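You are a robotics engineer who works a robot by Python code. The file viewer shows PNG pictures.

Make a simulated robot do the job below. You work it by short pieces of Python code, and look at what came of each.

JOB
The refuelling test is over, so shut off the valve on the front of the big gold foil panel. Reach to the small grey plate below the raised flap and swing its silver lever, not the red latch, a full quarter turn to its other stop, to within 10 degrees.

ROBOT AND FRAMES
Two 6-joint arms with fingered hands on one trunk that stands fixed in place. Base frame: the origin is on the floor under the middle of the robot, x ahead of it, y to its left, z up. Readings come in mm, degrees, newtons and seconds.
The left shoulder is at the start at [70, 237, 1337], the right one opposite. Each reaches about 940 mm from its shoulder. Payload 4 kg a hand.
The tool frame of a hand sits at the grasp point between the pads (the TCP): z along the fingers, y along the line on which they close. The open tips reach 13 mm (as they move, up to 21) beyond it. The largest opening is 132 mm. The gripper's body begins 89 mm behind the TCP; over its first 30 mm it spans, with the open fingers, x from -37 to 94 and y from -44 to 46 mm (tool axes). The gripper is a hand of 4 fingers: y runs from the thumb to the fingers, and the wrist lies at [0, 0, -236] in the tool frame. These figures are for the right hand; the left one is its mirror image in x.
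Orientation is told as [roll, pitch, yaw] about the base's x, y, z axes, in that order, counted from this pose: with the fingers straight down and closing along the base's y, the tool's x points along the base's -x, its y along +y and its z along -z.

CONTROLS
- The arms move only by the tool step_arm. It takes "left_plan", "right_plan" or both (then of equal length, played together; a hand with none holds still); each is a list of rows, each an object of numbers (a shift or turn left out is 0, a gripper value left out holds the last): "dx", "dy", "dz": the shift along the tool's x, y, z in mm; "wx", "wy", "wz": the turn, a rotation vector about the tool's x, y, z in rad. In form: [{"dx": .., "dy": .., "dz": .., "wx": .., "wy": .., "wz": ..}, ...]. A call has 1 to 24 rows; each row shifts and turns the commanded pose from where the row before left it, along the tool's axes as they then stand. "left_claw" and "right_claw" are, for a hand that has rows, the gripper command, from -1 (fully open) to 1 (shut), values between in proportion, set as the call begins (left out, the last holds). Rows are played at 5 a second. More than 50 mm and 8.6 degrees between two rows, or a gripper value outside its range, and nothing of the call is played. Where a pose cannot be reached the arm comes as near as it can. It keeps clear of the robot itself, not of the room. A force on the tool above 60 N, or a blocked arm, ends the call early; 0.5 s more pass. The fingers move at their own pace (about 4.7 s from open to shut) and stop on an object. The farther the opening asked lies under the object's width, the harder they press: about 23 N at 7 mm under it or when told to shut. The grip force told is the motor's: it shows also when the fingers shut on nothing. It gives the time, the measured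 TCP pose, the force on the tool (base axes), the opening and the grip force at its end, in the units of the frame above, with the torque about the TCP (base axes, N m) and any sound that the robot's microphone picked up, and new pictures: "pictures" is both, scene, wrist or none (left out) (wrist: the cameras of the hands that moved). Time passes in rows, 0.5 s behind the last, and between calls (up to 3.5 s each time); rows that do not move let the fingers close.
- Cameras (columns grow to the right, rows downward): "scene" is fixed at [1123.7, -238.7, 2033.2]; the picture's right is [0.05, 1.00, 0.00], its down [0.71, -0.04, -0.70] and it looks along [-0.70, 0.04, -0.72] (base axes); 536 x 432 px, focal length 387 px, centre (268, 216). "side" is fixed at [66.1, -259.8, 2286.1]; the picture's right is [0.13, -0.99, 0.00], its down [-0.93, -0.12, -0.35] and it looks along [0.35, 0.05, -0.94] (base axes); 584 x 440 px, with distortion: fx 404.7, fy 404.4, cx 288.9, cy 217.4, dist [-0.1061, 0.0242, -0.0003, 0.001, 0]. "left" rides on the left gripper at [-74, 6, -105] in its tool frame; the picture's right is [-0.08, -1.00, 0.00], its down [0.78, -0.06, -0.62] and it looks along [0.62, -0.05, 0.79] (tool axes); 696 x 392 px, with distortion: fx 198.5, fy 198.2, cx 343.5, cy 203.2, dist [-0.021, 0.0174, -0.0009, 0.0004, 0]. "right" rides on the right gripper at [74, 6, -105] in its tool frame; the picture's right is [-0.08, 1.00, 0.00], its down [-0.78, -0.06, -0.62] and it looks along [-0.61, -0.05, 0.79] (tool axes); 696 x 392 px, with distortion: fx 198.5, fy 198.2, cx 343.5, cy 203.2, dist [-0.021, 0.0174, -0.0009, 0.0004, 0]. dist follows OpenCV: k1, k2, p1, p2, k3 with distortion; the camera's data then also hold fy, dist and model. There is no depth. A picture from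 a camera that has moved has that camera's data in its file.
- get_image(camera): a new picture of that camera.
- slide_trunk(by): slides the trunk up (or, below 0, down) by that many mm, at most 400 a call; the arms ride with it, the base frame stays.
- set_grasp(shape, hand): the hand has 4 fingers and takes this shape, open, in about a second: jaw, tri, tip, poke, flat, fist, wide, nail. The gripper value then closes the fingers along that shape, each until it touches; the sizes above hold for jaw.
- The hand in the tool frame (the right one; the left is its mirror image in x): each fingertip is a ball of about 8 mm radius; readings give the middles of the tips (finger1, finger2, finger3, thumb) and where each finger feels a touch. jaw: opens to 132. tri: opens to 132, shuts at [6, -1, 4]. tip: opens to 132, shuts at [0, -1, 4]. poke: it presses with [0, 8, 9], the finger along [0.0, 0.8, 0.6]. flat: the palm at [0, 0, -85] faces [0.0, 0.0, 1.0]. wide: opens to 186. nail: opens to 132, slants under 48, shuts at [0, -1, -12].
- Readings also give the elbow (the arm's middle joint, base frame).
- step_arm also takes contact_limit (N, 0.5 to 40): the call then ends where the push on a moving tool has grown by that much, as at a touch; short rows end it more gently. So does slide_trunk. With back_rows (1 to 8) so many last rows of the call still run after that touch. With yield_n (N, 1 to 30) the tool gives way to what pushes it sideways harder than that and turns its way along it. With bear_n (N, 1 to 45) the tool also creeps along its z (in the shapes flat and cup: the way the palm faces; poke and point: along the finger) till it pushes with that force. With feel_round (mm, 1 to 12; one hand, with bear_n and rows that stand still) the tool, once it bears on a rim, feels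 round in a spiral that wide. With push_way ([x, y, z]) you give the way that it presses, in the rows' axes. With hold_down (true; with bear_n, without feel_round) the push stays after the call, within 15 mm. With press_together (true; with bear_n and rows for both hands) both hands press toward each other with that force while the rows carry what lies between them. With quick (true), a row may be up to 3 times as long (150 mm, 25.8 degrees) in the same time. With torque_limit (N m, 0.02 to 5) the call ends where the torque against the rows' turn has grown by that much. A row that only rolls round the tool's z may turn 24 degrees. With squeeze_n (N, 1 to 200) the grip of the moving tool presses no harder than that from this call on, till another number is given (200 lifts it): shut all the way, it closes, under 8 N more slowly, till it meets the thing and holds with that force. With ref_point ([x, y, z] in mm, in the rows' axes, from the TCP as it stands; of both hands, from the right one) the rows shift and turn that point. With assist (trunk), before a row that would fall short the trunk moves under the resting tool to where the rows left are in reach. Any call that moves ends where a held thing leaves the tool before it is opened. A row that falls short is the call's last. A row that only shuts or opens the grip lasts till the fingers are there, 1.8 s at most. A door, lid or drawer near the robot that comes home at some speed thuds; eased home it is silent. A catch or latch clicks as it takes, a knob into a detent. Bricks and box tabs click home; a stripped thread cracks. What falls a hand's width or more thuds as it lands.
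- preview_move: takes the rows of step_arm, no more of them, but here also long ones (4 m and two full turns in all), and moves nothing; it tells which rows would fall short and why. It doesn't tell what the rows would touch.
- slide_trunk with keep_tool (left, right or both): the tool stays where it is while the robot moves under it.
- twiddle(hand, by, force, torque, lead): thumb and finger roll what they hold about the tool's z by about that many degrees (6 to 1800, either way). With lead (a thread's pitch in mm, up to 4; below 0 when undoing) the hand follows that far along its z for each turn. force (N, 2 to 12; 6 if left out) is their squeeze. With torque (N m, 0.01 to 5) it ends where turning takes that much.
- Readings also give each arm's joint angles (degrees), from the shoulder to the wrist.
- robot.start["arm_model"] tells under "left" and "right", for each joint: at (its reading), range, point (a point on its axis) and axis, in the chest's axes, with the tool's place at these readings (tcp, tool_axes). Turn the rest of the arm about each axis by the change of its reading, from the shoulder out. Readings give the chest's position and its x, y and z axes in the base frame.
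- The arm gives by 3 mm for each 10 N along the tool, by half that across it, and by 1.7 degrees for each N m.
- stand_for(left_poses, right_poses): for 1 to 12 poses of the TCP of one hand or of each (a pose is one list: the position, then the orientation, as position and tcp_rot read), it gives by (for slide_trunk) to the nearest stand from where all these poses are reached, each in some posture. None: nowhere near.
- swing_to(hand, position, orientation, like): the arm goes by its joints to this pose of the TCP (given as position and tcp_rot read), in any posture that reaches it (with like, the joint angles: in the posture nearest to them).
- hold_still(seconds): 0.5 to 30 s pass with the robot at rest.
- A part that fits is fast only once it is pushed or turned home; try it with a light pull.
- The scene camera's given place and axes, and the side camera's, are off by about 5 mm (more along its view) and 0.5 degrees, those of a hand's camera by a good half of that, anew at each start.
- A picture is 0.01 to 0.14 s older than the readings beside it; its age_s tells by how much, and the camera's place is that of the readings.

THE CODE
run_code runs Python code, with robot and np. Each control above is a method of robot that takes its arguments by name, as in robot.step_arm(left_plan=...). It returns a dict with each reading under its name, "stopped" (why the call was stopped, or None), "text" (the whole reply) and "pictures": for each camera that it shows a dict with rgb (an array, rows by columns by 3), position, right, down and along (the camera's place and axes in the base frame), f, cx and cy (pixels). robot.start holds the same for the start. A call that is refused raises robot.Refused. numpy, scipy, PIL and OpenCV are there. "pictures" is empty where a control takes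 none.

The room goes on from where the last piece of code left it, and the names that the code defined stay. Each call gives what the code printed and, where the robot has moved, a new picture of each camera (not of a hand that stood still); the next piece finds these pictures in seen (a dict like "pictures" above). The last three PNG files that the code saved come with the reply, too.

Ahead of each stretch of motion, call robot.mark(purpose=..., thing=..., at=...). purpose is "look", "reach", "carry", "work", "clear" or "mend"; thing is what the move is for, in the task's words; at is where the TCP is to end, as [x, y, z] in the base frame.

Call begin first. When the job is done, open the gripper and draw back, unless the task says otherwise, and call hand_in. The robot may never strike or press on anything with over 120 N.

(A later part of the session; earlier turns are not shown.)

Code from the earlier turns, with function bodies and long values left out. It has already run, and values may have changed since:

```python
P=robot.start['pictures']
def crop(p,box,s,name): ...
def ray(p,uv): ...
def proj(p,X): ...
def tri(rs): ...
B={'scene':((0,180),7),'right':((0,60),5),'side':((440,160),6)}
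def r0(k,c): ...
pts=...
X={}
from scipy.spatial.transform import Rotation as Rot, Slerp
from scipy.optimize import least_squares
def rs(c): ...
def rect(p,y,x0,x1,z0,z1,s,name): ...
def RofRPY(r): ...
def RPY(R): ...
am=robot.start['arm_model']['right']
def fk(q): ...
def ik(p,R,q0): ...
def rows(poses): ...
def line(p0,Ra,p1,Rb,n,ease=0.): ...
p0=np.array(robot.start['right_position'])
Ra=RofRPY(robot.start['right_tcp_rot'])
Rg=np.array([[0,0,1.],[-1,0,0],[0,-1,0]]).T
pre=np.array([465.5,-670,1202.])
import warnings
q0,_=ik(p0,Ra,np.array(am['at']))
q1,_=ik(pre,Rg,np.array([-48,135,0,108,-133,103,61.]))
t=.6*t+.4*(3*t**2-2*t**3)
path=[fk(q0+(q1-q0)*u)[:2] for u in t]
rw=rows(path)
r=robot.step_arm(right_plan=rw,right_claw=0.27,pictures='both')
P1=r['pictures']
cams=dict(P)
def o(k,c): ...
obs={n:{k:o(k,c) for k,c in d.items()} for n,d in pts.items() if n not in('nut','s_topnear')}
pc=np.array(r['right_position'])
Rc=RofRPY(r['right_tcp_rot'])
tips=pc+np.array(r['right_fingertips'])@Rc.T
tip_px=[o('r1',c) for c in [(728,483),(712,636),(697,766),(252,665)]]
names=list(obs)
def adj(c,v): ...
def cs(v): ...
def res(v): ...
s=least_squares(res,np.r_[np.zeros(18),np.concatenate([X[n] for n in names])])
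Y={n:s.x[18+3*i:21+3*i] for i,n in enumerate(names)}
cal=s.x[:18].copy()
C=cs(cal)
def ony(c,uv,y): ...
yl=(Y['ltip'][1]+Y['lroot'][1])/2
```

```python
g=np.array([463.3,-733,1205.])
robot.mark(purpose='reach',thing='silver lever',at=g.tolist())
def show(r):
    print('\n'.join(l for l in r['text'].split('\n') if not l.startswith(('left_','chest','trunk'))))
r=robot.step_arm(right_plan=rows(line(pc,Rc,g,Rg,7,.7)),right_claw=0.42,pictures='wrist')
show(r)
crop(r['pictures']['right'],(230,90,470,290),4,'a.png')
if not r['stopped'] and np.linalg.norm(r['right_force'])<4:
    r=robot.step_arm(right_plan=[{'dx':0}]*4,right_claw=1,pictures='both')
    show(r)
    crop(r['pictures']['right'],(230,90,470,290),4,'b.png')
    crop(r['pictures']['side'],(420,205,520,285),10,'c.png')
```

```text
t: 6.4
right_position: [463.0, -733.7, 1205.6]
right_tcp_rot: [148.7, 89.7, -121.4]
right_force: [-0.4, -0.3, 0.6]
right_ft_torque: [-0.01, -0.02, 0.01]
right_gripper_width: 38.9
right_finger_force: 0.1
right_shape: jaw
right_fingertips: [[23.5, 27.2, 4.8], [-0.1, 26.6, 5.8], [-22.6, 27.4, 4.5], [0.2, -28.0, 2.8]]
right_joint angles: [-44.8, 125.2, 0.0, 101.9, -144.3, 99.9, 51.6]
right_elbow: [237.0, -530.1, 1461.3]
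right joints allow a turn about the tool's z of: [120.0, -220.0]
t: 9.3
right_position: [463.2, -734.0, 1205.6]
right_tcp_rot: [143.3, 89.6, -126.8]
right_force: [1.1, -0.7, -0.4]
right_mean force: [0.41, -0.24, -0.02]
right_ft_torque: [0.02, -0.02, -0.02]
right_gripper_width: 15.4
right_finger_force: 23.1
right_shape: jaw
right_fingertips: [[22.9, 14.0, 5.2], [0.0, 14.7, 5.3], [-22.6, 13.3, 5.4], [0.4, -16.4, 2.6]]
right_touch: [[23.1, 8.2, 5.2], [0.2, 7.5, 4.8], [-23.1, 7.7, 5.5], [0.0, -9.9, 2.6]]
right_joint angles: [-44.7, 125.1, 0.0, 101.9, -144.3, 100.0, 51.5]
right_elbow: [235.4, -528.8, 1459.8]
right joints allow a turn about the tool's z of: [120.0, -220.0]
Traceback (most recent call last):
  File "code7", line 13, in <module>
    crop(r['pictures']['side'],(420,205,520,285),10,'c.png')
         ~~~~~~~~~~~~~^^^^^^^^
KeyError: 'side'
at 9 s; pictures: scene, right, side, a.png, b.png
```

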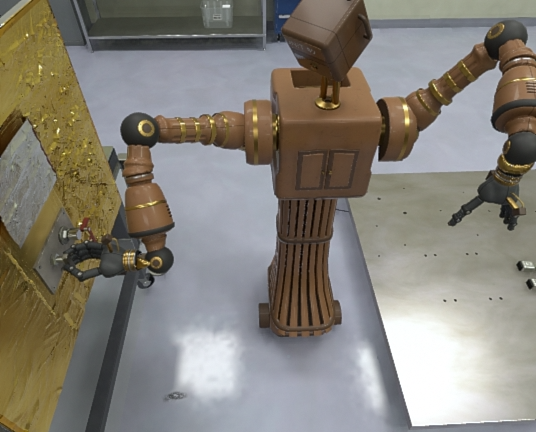

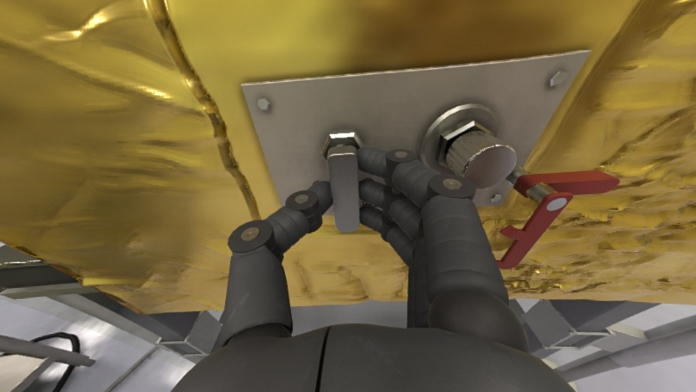

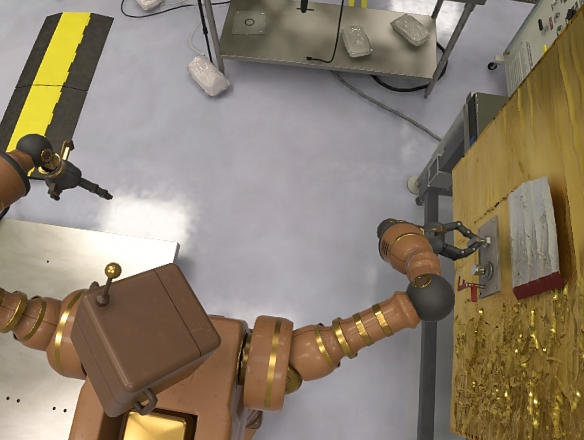

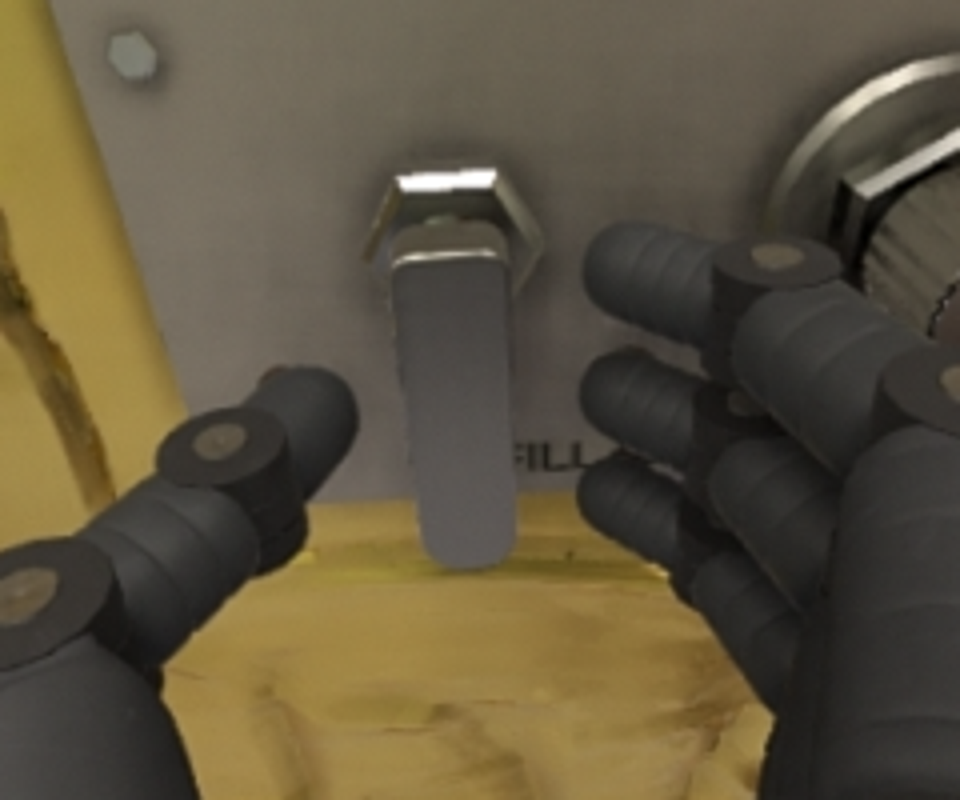

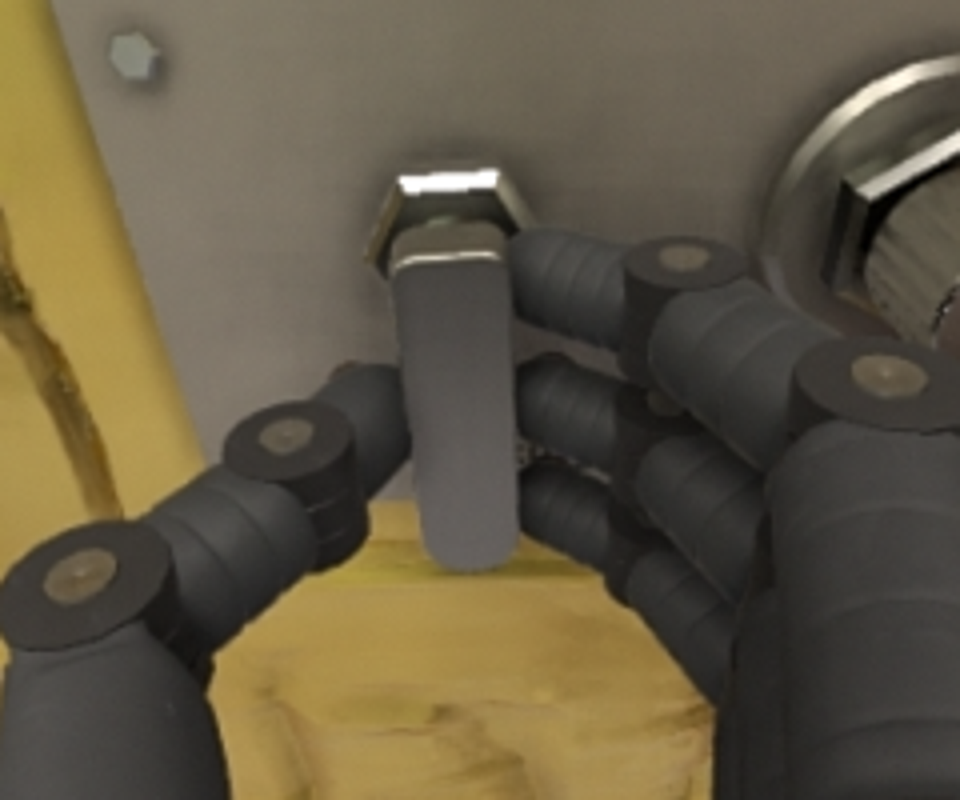

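```python
Pg=r['pictures']['right'];Rstart=RofRPY(r['right_tcp_rot'])
robot.mark(purpose='work',thing='silver lever',at=[479,-734,1219.3])
ref=[14.7,-1,0]
r=robot.step_arm(right_plan=[{'wz':float(np.radians(2.5))}]*7,ref_point=ref,torque_limit=0.8,pictures='wrist')
show(r)
def turned(r): return np.degrees(Rot.from_matrix(Rstart.T@RofRPY(r['right_tcp_rot'])).as_rotvec()).round(1)
print(turned(r))
rect(adj(r['pictures']['right'],cal[12:]),yl,390,540,1150,1280,6,'a.png');
crop(r['pictures']['right'],(230,90,470,290),4,'b.png')
```

```text
t: 11.1
right_position: [466.2, -734.0, 1204.6]
right_tcp_rot: [-90.5, 72.9, -0.8]
right_force: [-0.7, -1.8, 0.1]
right_ft_torque: [0.07, 0.27, -0.02]
right_gripper_width: 15.5
right_finger_force: 22.5
right_shape: jaw
right_fingertips: [[23.0, 12.0, 4.6], [0.0, 14.7, 5.3], [-23.6, 15.0, 5.2], [0.4, -16.4, 2.6]]
right_touch: [[22.3, 6.7, 4.5], [-0.4, 8.0, 5.2], [-23.2, 10.7, 4.9], [0.4, -9.8, 2.9]]
right_joint angles: [-45.5, 126.3, 0.0, 101.1, -143.1, 99.2, 69.3]
right_elbow: [243.8, -528.1, 1462.1]
right joints allow a turn about the tool's z of: [100.0, -240.0]
[-0.2 -0.1 17.3]
at 11 s; pictures: scene, right, side, a.png, b.png
```

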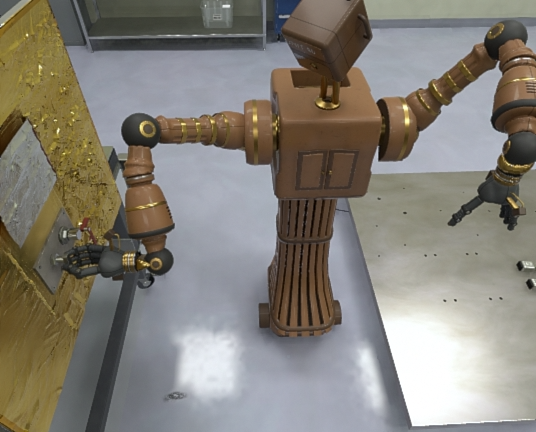

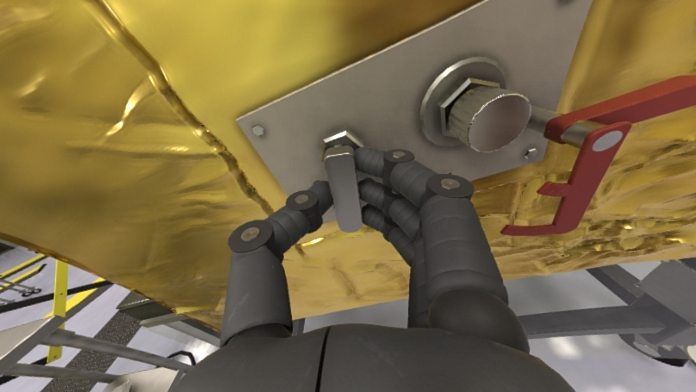

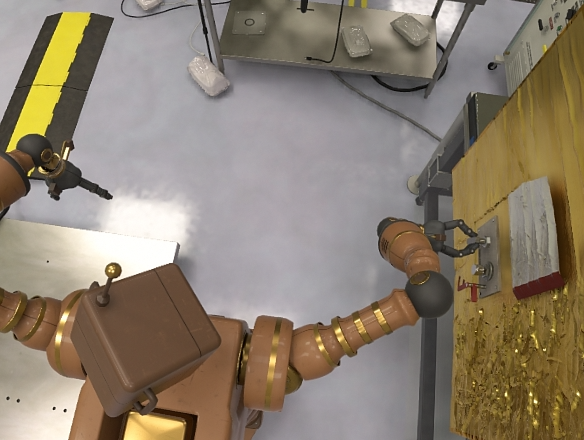

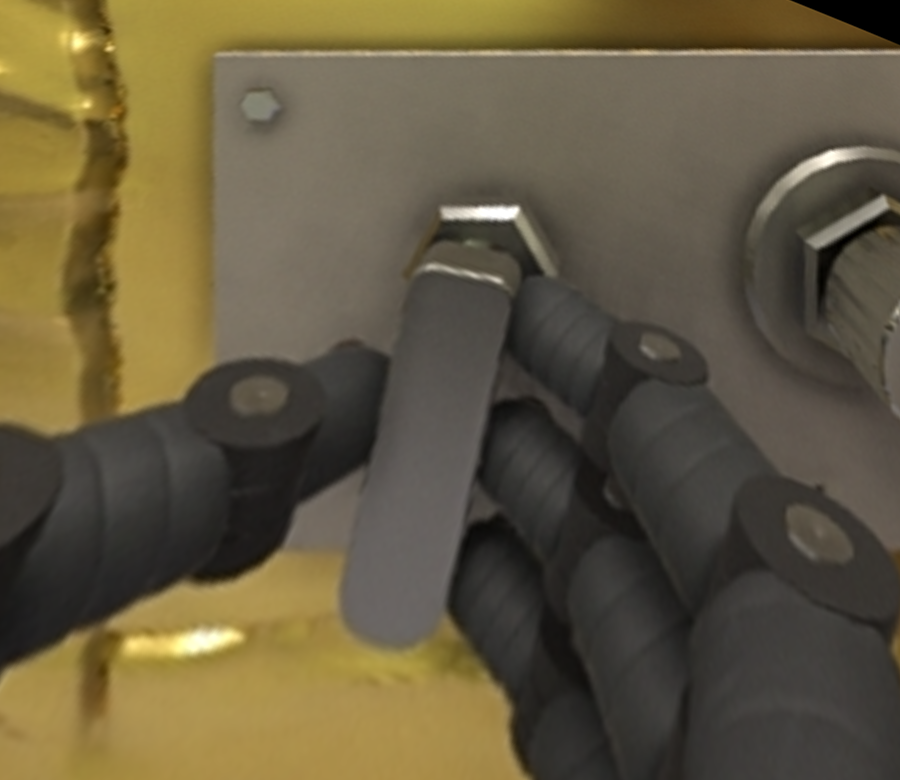

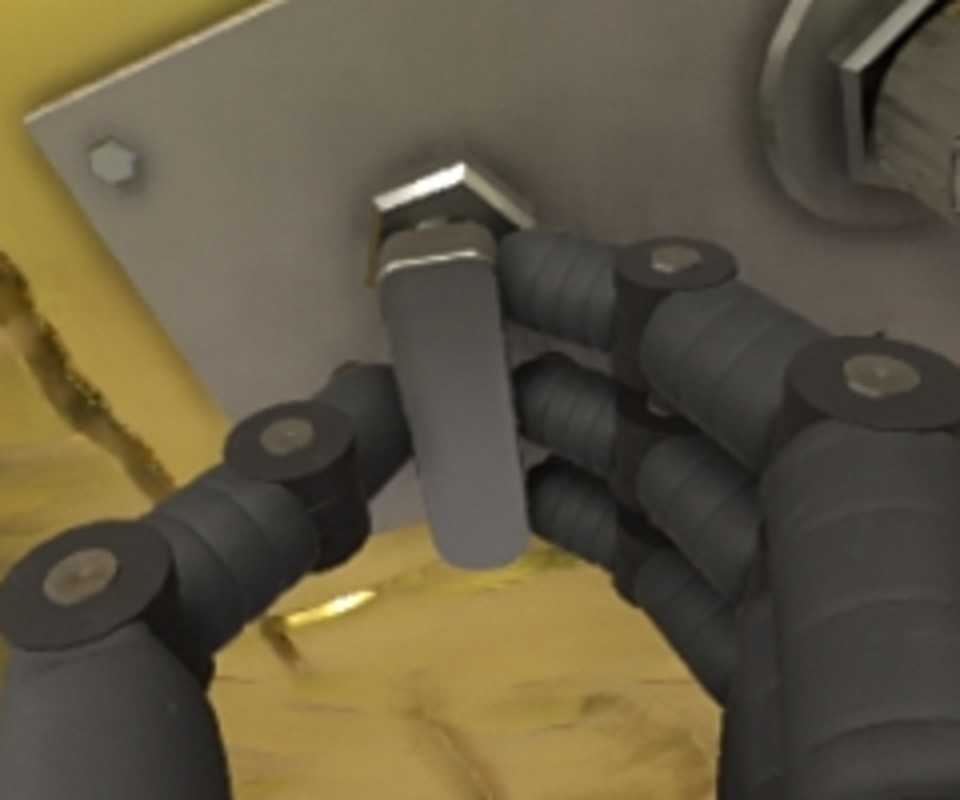

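```python
steps=[4]+[6]*10+[5,3.5,2.5,2,1.5,1.5]
r=robot.step_arm(right_plan=[{'wz':float(np.radians(a))} for a in steps],ref_point=ref,torque_limit=0.5,pictures='wrist')
show(r);print(turned(r))
rect(adj(r['pictures']['right'],cal[12:]),yl,390,540,1150,1280,6,'a.png');
crop(r['pictures']['right'],(230,90,470,290),4,'b.png')
```

```text
t: 14.7
right_position: [480.0, -733.8, 1220.3]
right_tcp_rot: [-90.3, -7.1, 0.3]
right_force: [4.7, -2.5, -2.1]
right_ft_torque: [0.07, 0.41, 0.02]
right_gripper_width: 14.9
right_finger_force: 22.4
right_shape: jaw
right_fingertips: [[22.7, 11.0, 3.9], [0.0, 14.7, 5.3], [-23.5, 15.9, 4.1], [0.4, -16.4, 2.6]]
right_touch: [[21.4, 5.0, 4.2], [-0.5, 8.0, 5.1], [-24.3, 11.1, 4.5], [2.0, -9.7, 3.5]]
right_joint angles: [-44.3, 127.9, 0.0, 100.1, -142.2, 98.1, 147.6]
right_elbow: [248.1, -519.2, 1473.5]
right joints allow a turn about the tool's z of: [20.0, -320.0]
[ 0.3 -0.3 97.3]
at 15 s; pictures: scene, right, side, a.png, b.png
```

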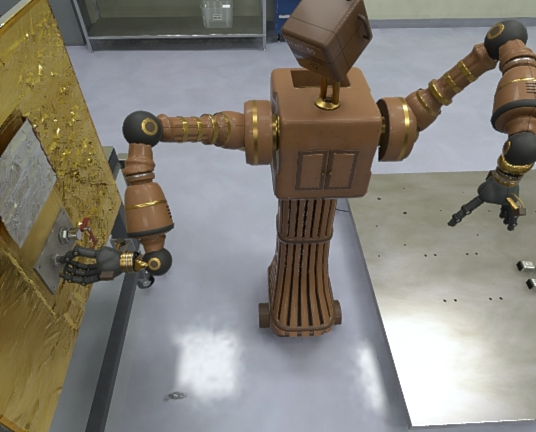

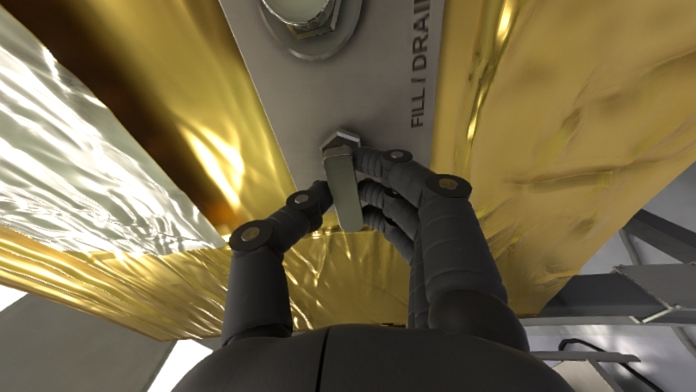

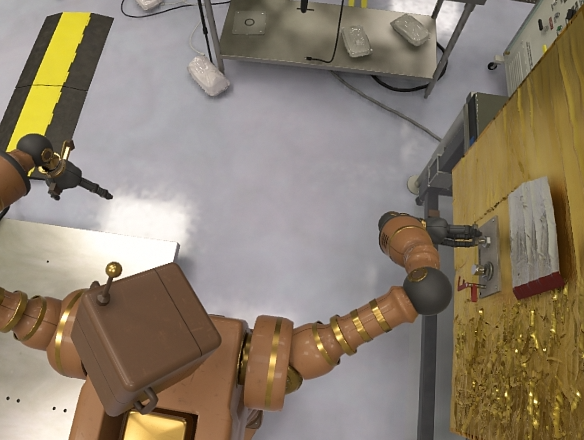

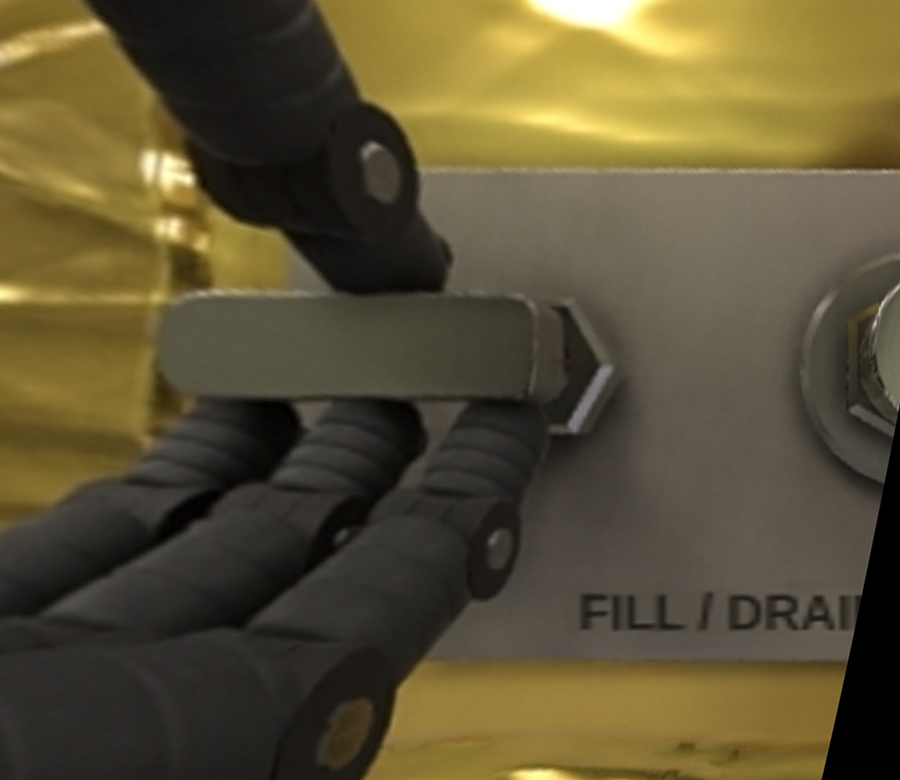

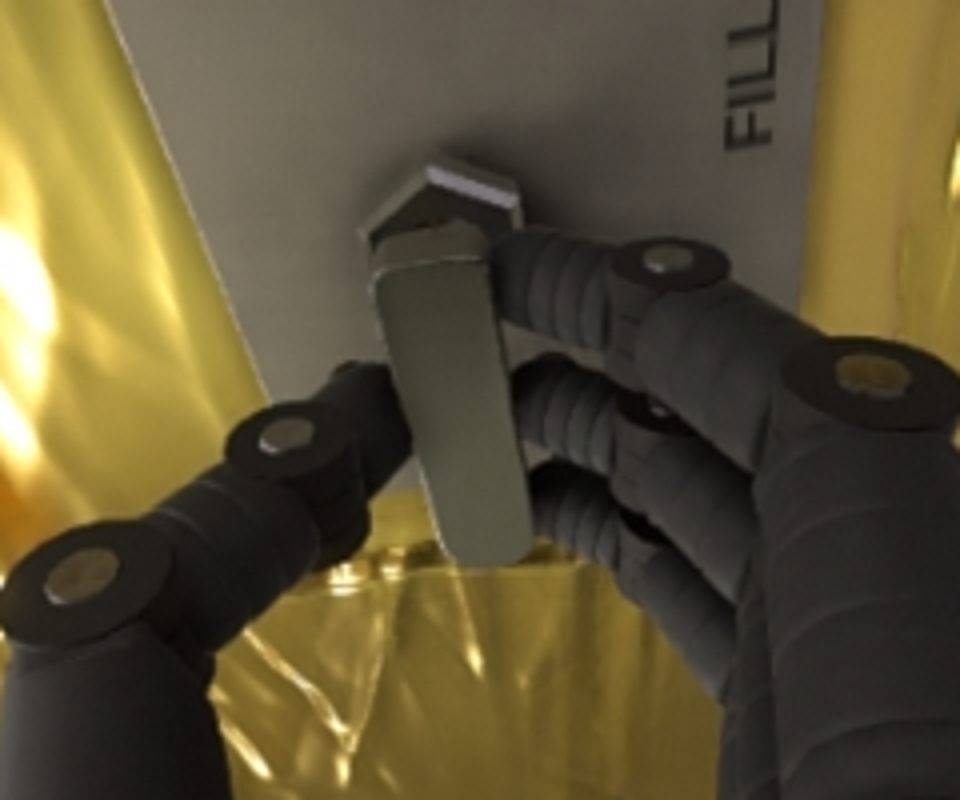

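```python
pc=np.array(r['right_position']);Rc=RofRPY(r['right_tcp_rot'])
end=pc+[0,130,0]
back=rows(line(pc,Rc,end,Rc,9,.8))
pv=robot.preview_move(right_plan=back)['text'];print(pv)
if 'every row' not in pv:
    end=pc+[15,115,0];back=rows(line(pc,Rc,end,Rc,9,.8));pv=robot.preview_move(right_plan=back)['text'];print(pv)
robot.mark(purpose='clear',thing='silver lever',at=end.tolist())
r=robot.step_arm(right_plan=[{'dx':0}],right_claw=0.3);show(r)
if r['right_gripper_width']>35 and 'every row' in pv:
    r=robot.step_arm(right_plan=back,pictures='both');show(r)
    rect(adj(r['pictures']['right'],cal[12:]),yl,290,560,1120,1290,4,'a.png')
    crop(r['pictures']['scene'],(0,180,130,320),7,'b.png')
```

```text
right hand would fall short: row 8, 9 (row 8: joint 2 at its end (1 is at the shoulder); short by 10.0 mm and 0.0 degrees; another posture of the arm reaches the last pose; with assist the robot looks for a place from which the rows are in reach)
right fingertips at the last pose, as now bent (base frame): [[458.0, -607.0, 1208.0], [481.0, -608.0, 1208.0], [504.0, -608.0, 1209.0], [477.0, -606.0, 1238.0]]
right hand would fall short: row 8, 9 (row 8: joint 2 at its end (1 is at the shoulder); short by 6.0 mm and 0.0 degrees; another posture of the arm reaches the last pose; with assist the robot looks for a place from which the rows are in reach)
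right fingertips at the last pose, as now bent (base frame): [[473.0, -622.0, 1208.0], [496.0, -623.0, 1208.0], [519.0, -623.0, 1209.0], [492.0, -621.0, 1238.0]]
t: 16.9
right_position: [480.1, -732.9, 1221.3]
right_tcp_rot: [-90.3, -6.5, 0.4]
right_force: [0.2, 0.9, 0.1]
right_mean force: [0.33, -0.46, -0.26]
right_ft_torque: [0.0, -0.02, 0.0]
right_gripper_width: 46.0
right_finger_force: 0.0
right_shape: jaw
right_fingertips: [[22.8, 30.3, 4.8], [-0.8, 31.0, 4.3], [-22.7, 31.6, 5.2], [-0.7, -31.7, 2.6]]
right_joint angles: [-44.4, 128.1, 0.0, 100.0, -142.0, 97.8, 147.1]
right_elbow: [246.4, -520.5, 1474.9]
right joints allow a turn about the tool's z of: [20.0, -320.0]
at 17 s; pictures: scene, right, side
```

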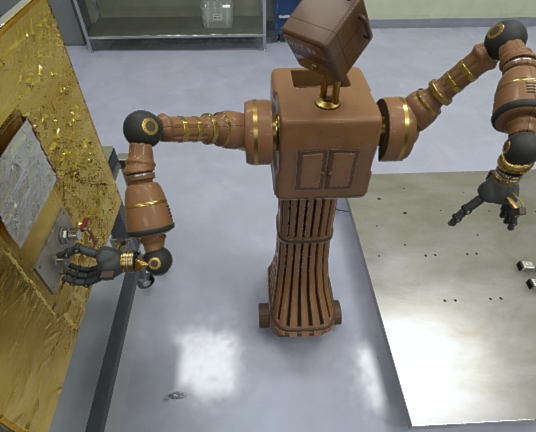

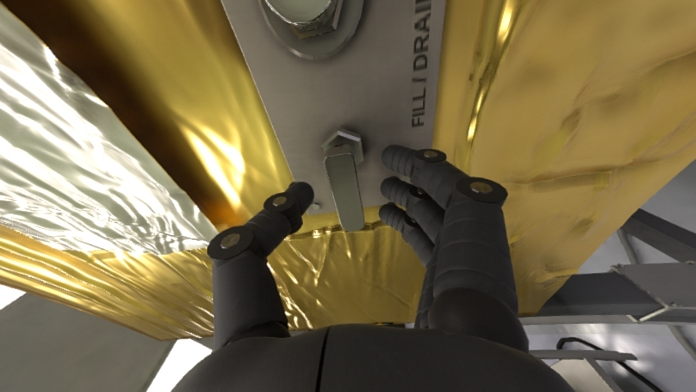

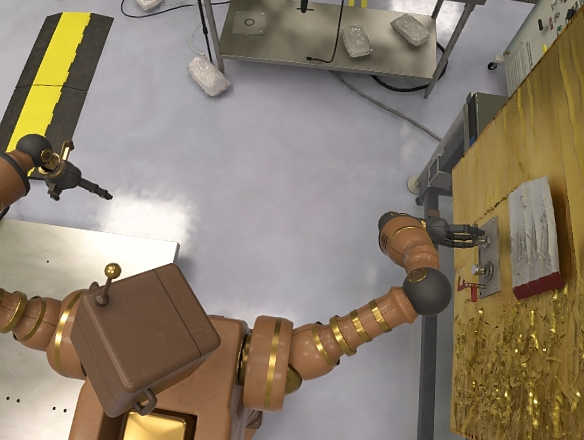

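```python
pc=np.array(r['right_position']);Rc=RofRPY(r['right_tcp_rot'])
t=np.linspace(0,1,11);t=.2*t+.8*(3*t**2-2*t**3)
for L,dz in [(140,50),(140,70),(125,70),(110,50),(90,20)]:
    ps=[(pc+np.array([0,L*u,-dz*(max(0,L*u-30)/(L-30))**1.5]),Rc) for u in t]
    back=rows(ps);pv=robot.preview_move(right_plan=back)['text'];print(L,dz,pv)
    if 'every row' in pv:
        robot.mark(purpose='clear',thing='silver lever',at=ps[-1][0].tolist())
        r=robot.step_arm(right_plan=back,right_claw=-0.3,pictures='both');show(r)
        rect(adj(r['pictures']['right'],cal[12:]),yl,290,560,1120,1290,4,'a.png')
        crop(r['pictures']['scene'],(0,180,130,320),7,'b.png')
        break
```

```text
140 50 right hand would fall short: row 8, 9, 10 (row 8: joint 2 at its end (1 is at the shoulder); short by 19.0 mm and 0.0 degrees; another posture of the arm reaches the last pose; with assist the robot looks for a place from which the rows are in reach)
right fingertips at the last pose, as now bent (base frame): [[462.0, -598.0, 1139.0], [485.0, -598.0, 1141.0], [508.0, -598.0, 1144.0], [476.0, -596.0, 1204.0]]
140 70 right hand would fall short: row 7, 8, 9, 10 (row 7: joint 2 at its end (1 is at the shoulder); short by 6.0 mm and 0.0 degrees; another posture of the arm reaches the last pose; with assist the robot looks for a place from which the rows are in reach)
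right fingertips at the last pose, as now bent (base frame): [[462.0, -598.0, 1119.0], [485.0, -598.0, 1121.0], [508.0, -598.0, 1124.0], [476.0, -596.0, 1184.0]]
125 70 right hand would fall short: row 8, 9, 10 (row 8: joint 2 at its end (1 is at the shoulder); short by 11.0 mm and 0.0 degrees; another posture of the arm reaches the last pose; with assist the robot looks for a place from which the rows are in reach)
right fingertips at the last pose, as now bent (base frame): [[462.0, -613.0, 1119.0], [485.0, -613.0, 1121.0], [508.0, -613.0, 1124.0], [476.0, -611.0, 1183.0]]
110 50 right hand would fall short: row 9, 10 (row 9: joint 2 at its end (1 is at the shoulder); short by 5.0 mm and 0.0 degrees; another posture of the arm reaches the last pose; with assist the robot looks for a place from which the rows are in reach)
right fingertips at the last pose, as now bent (base frame): [[462.0, -628.0, 1139.0], [485.0, -628.0, 1141.0], [507.0, -628.0, 1144.0], [476.0, -626.0, 1203.0]]
90 20 every row is in reach
right fingertips at the last pose, as now bent (base frame): [[461.0, -648.0, 1169.0], [484.0, -648.0, 1171.0], [507.0, -648.0, 1174.0], [475.0, -646.0, 1233.0]]
t: 19.3
right_position: [479.7, -642.1, 1201.6]
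right_tcp_rot: [-90.3, -7.5, -0.1]
right_force: [-0.1, -0.2, 0.4]
right_ft_torque: [0.04, -0.02, -0.01]
right_gripper_width: 85.2
right_finger_force: 0.0
right_shape: jaw
right_fingertips: [[22.9, 50.7, 4.8], [-0.6, 49.8, 4.4], [-22.6, 51.1, 4.7], [0.0, -52.5, 3.6]]
right_joint angles: [-50.4, 143.5, 0.0, 107.6, -125.2, 100.7, 162.3]
right_elbow: [312.2, -451.5, 1498.7]
right joints allow a turn about the tool's z of: [10.0, -330.0]
at 19 s; pictures: scene, right, side, a.png, b.png
```

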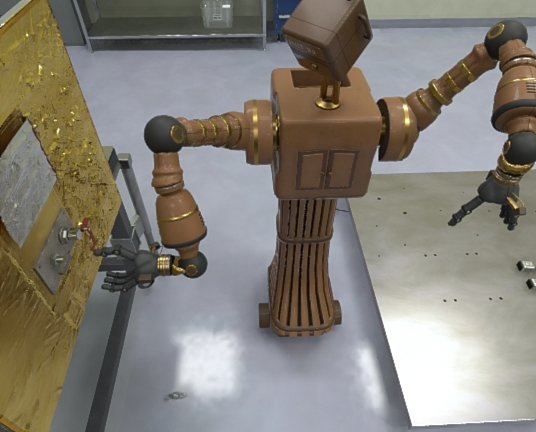

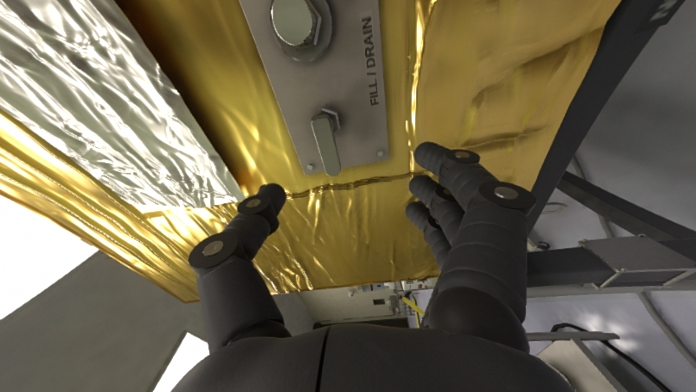

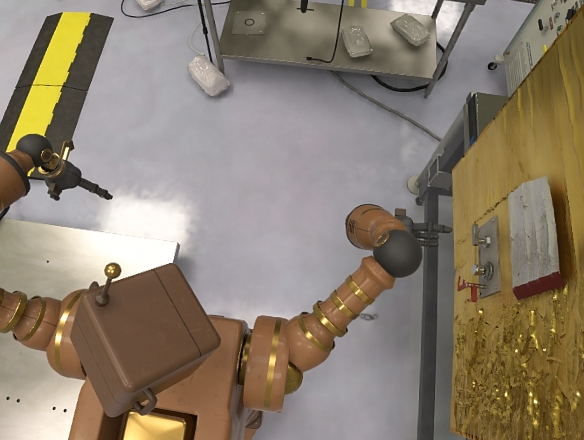

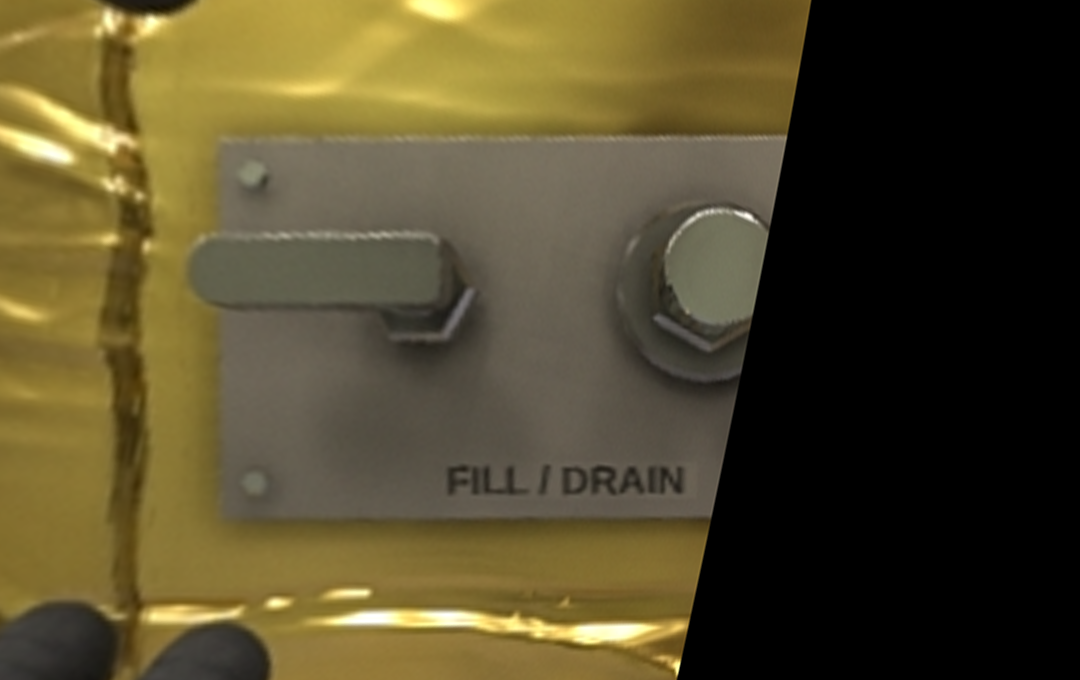

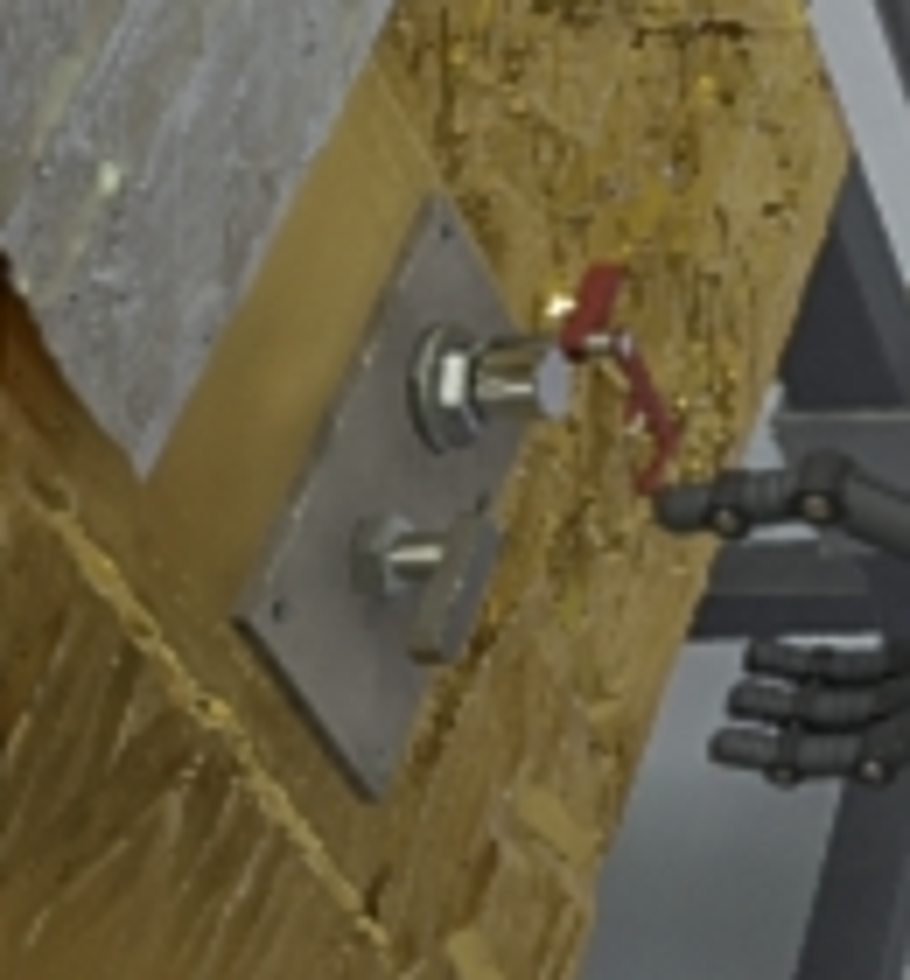

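Request:
hand_in()

```text
Handed in.
```

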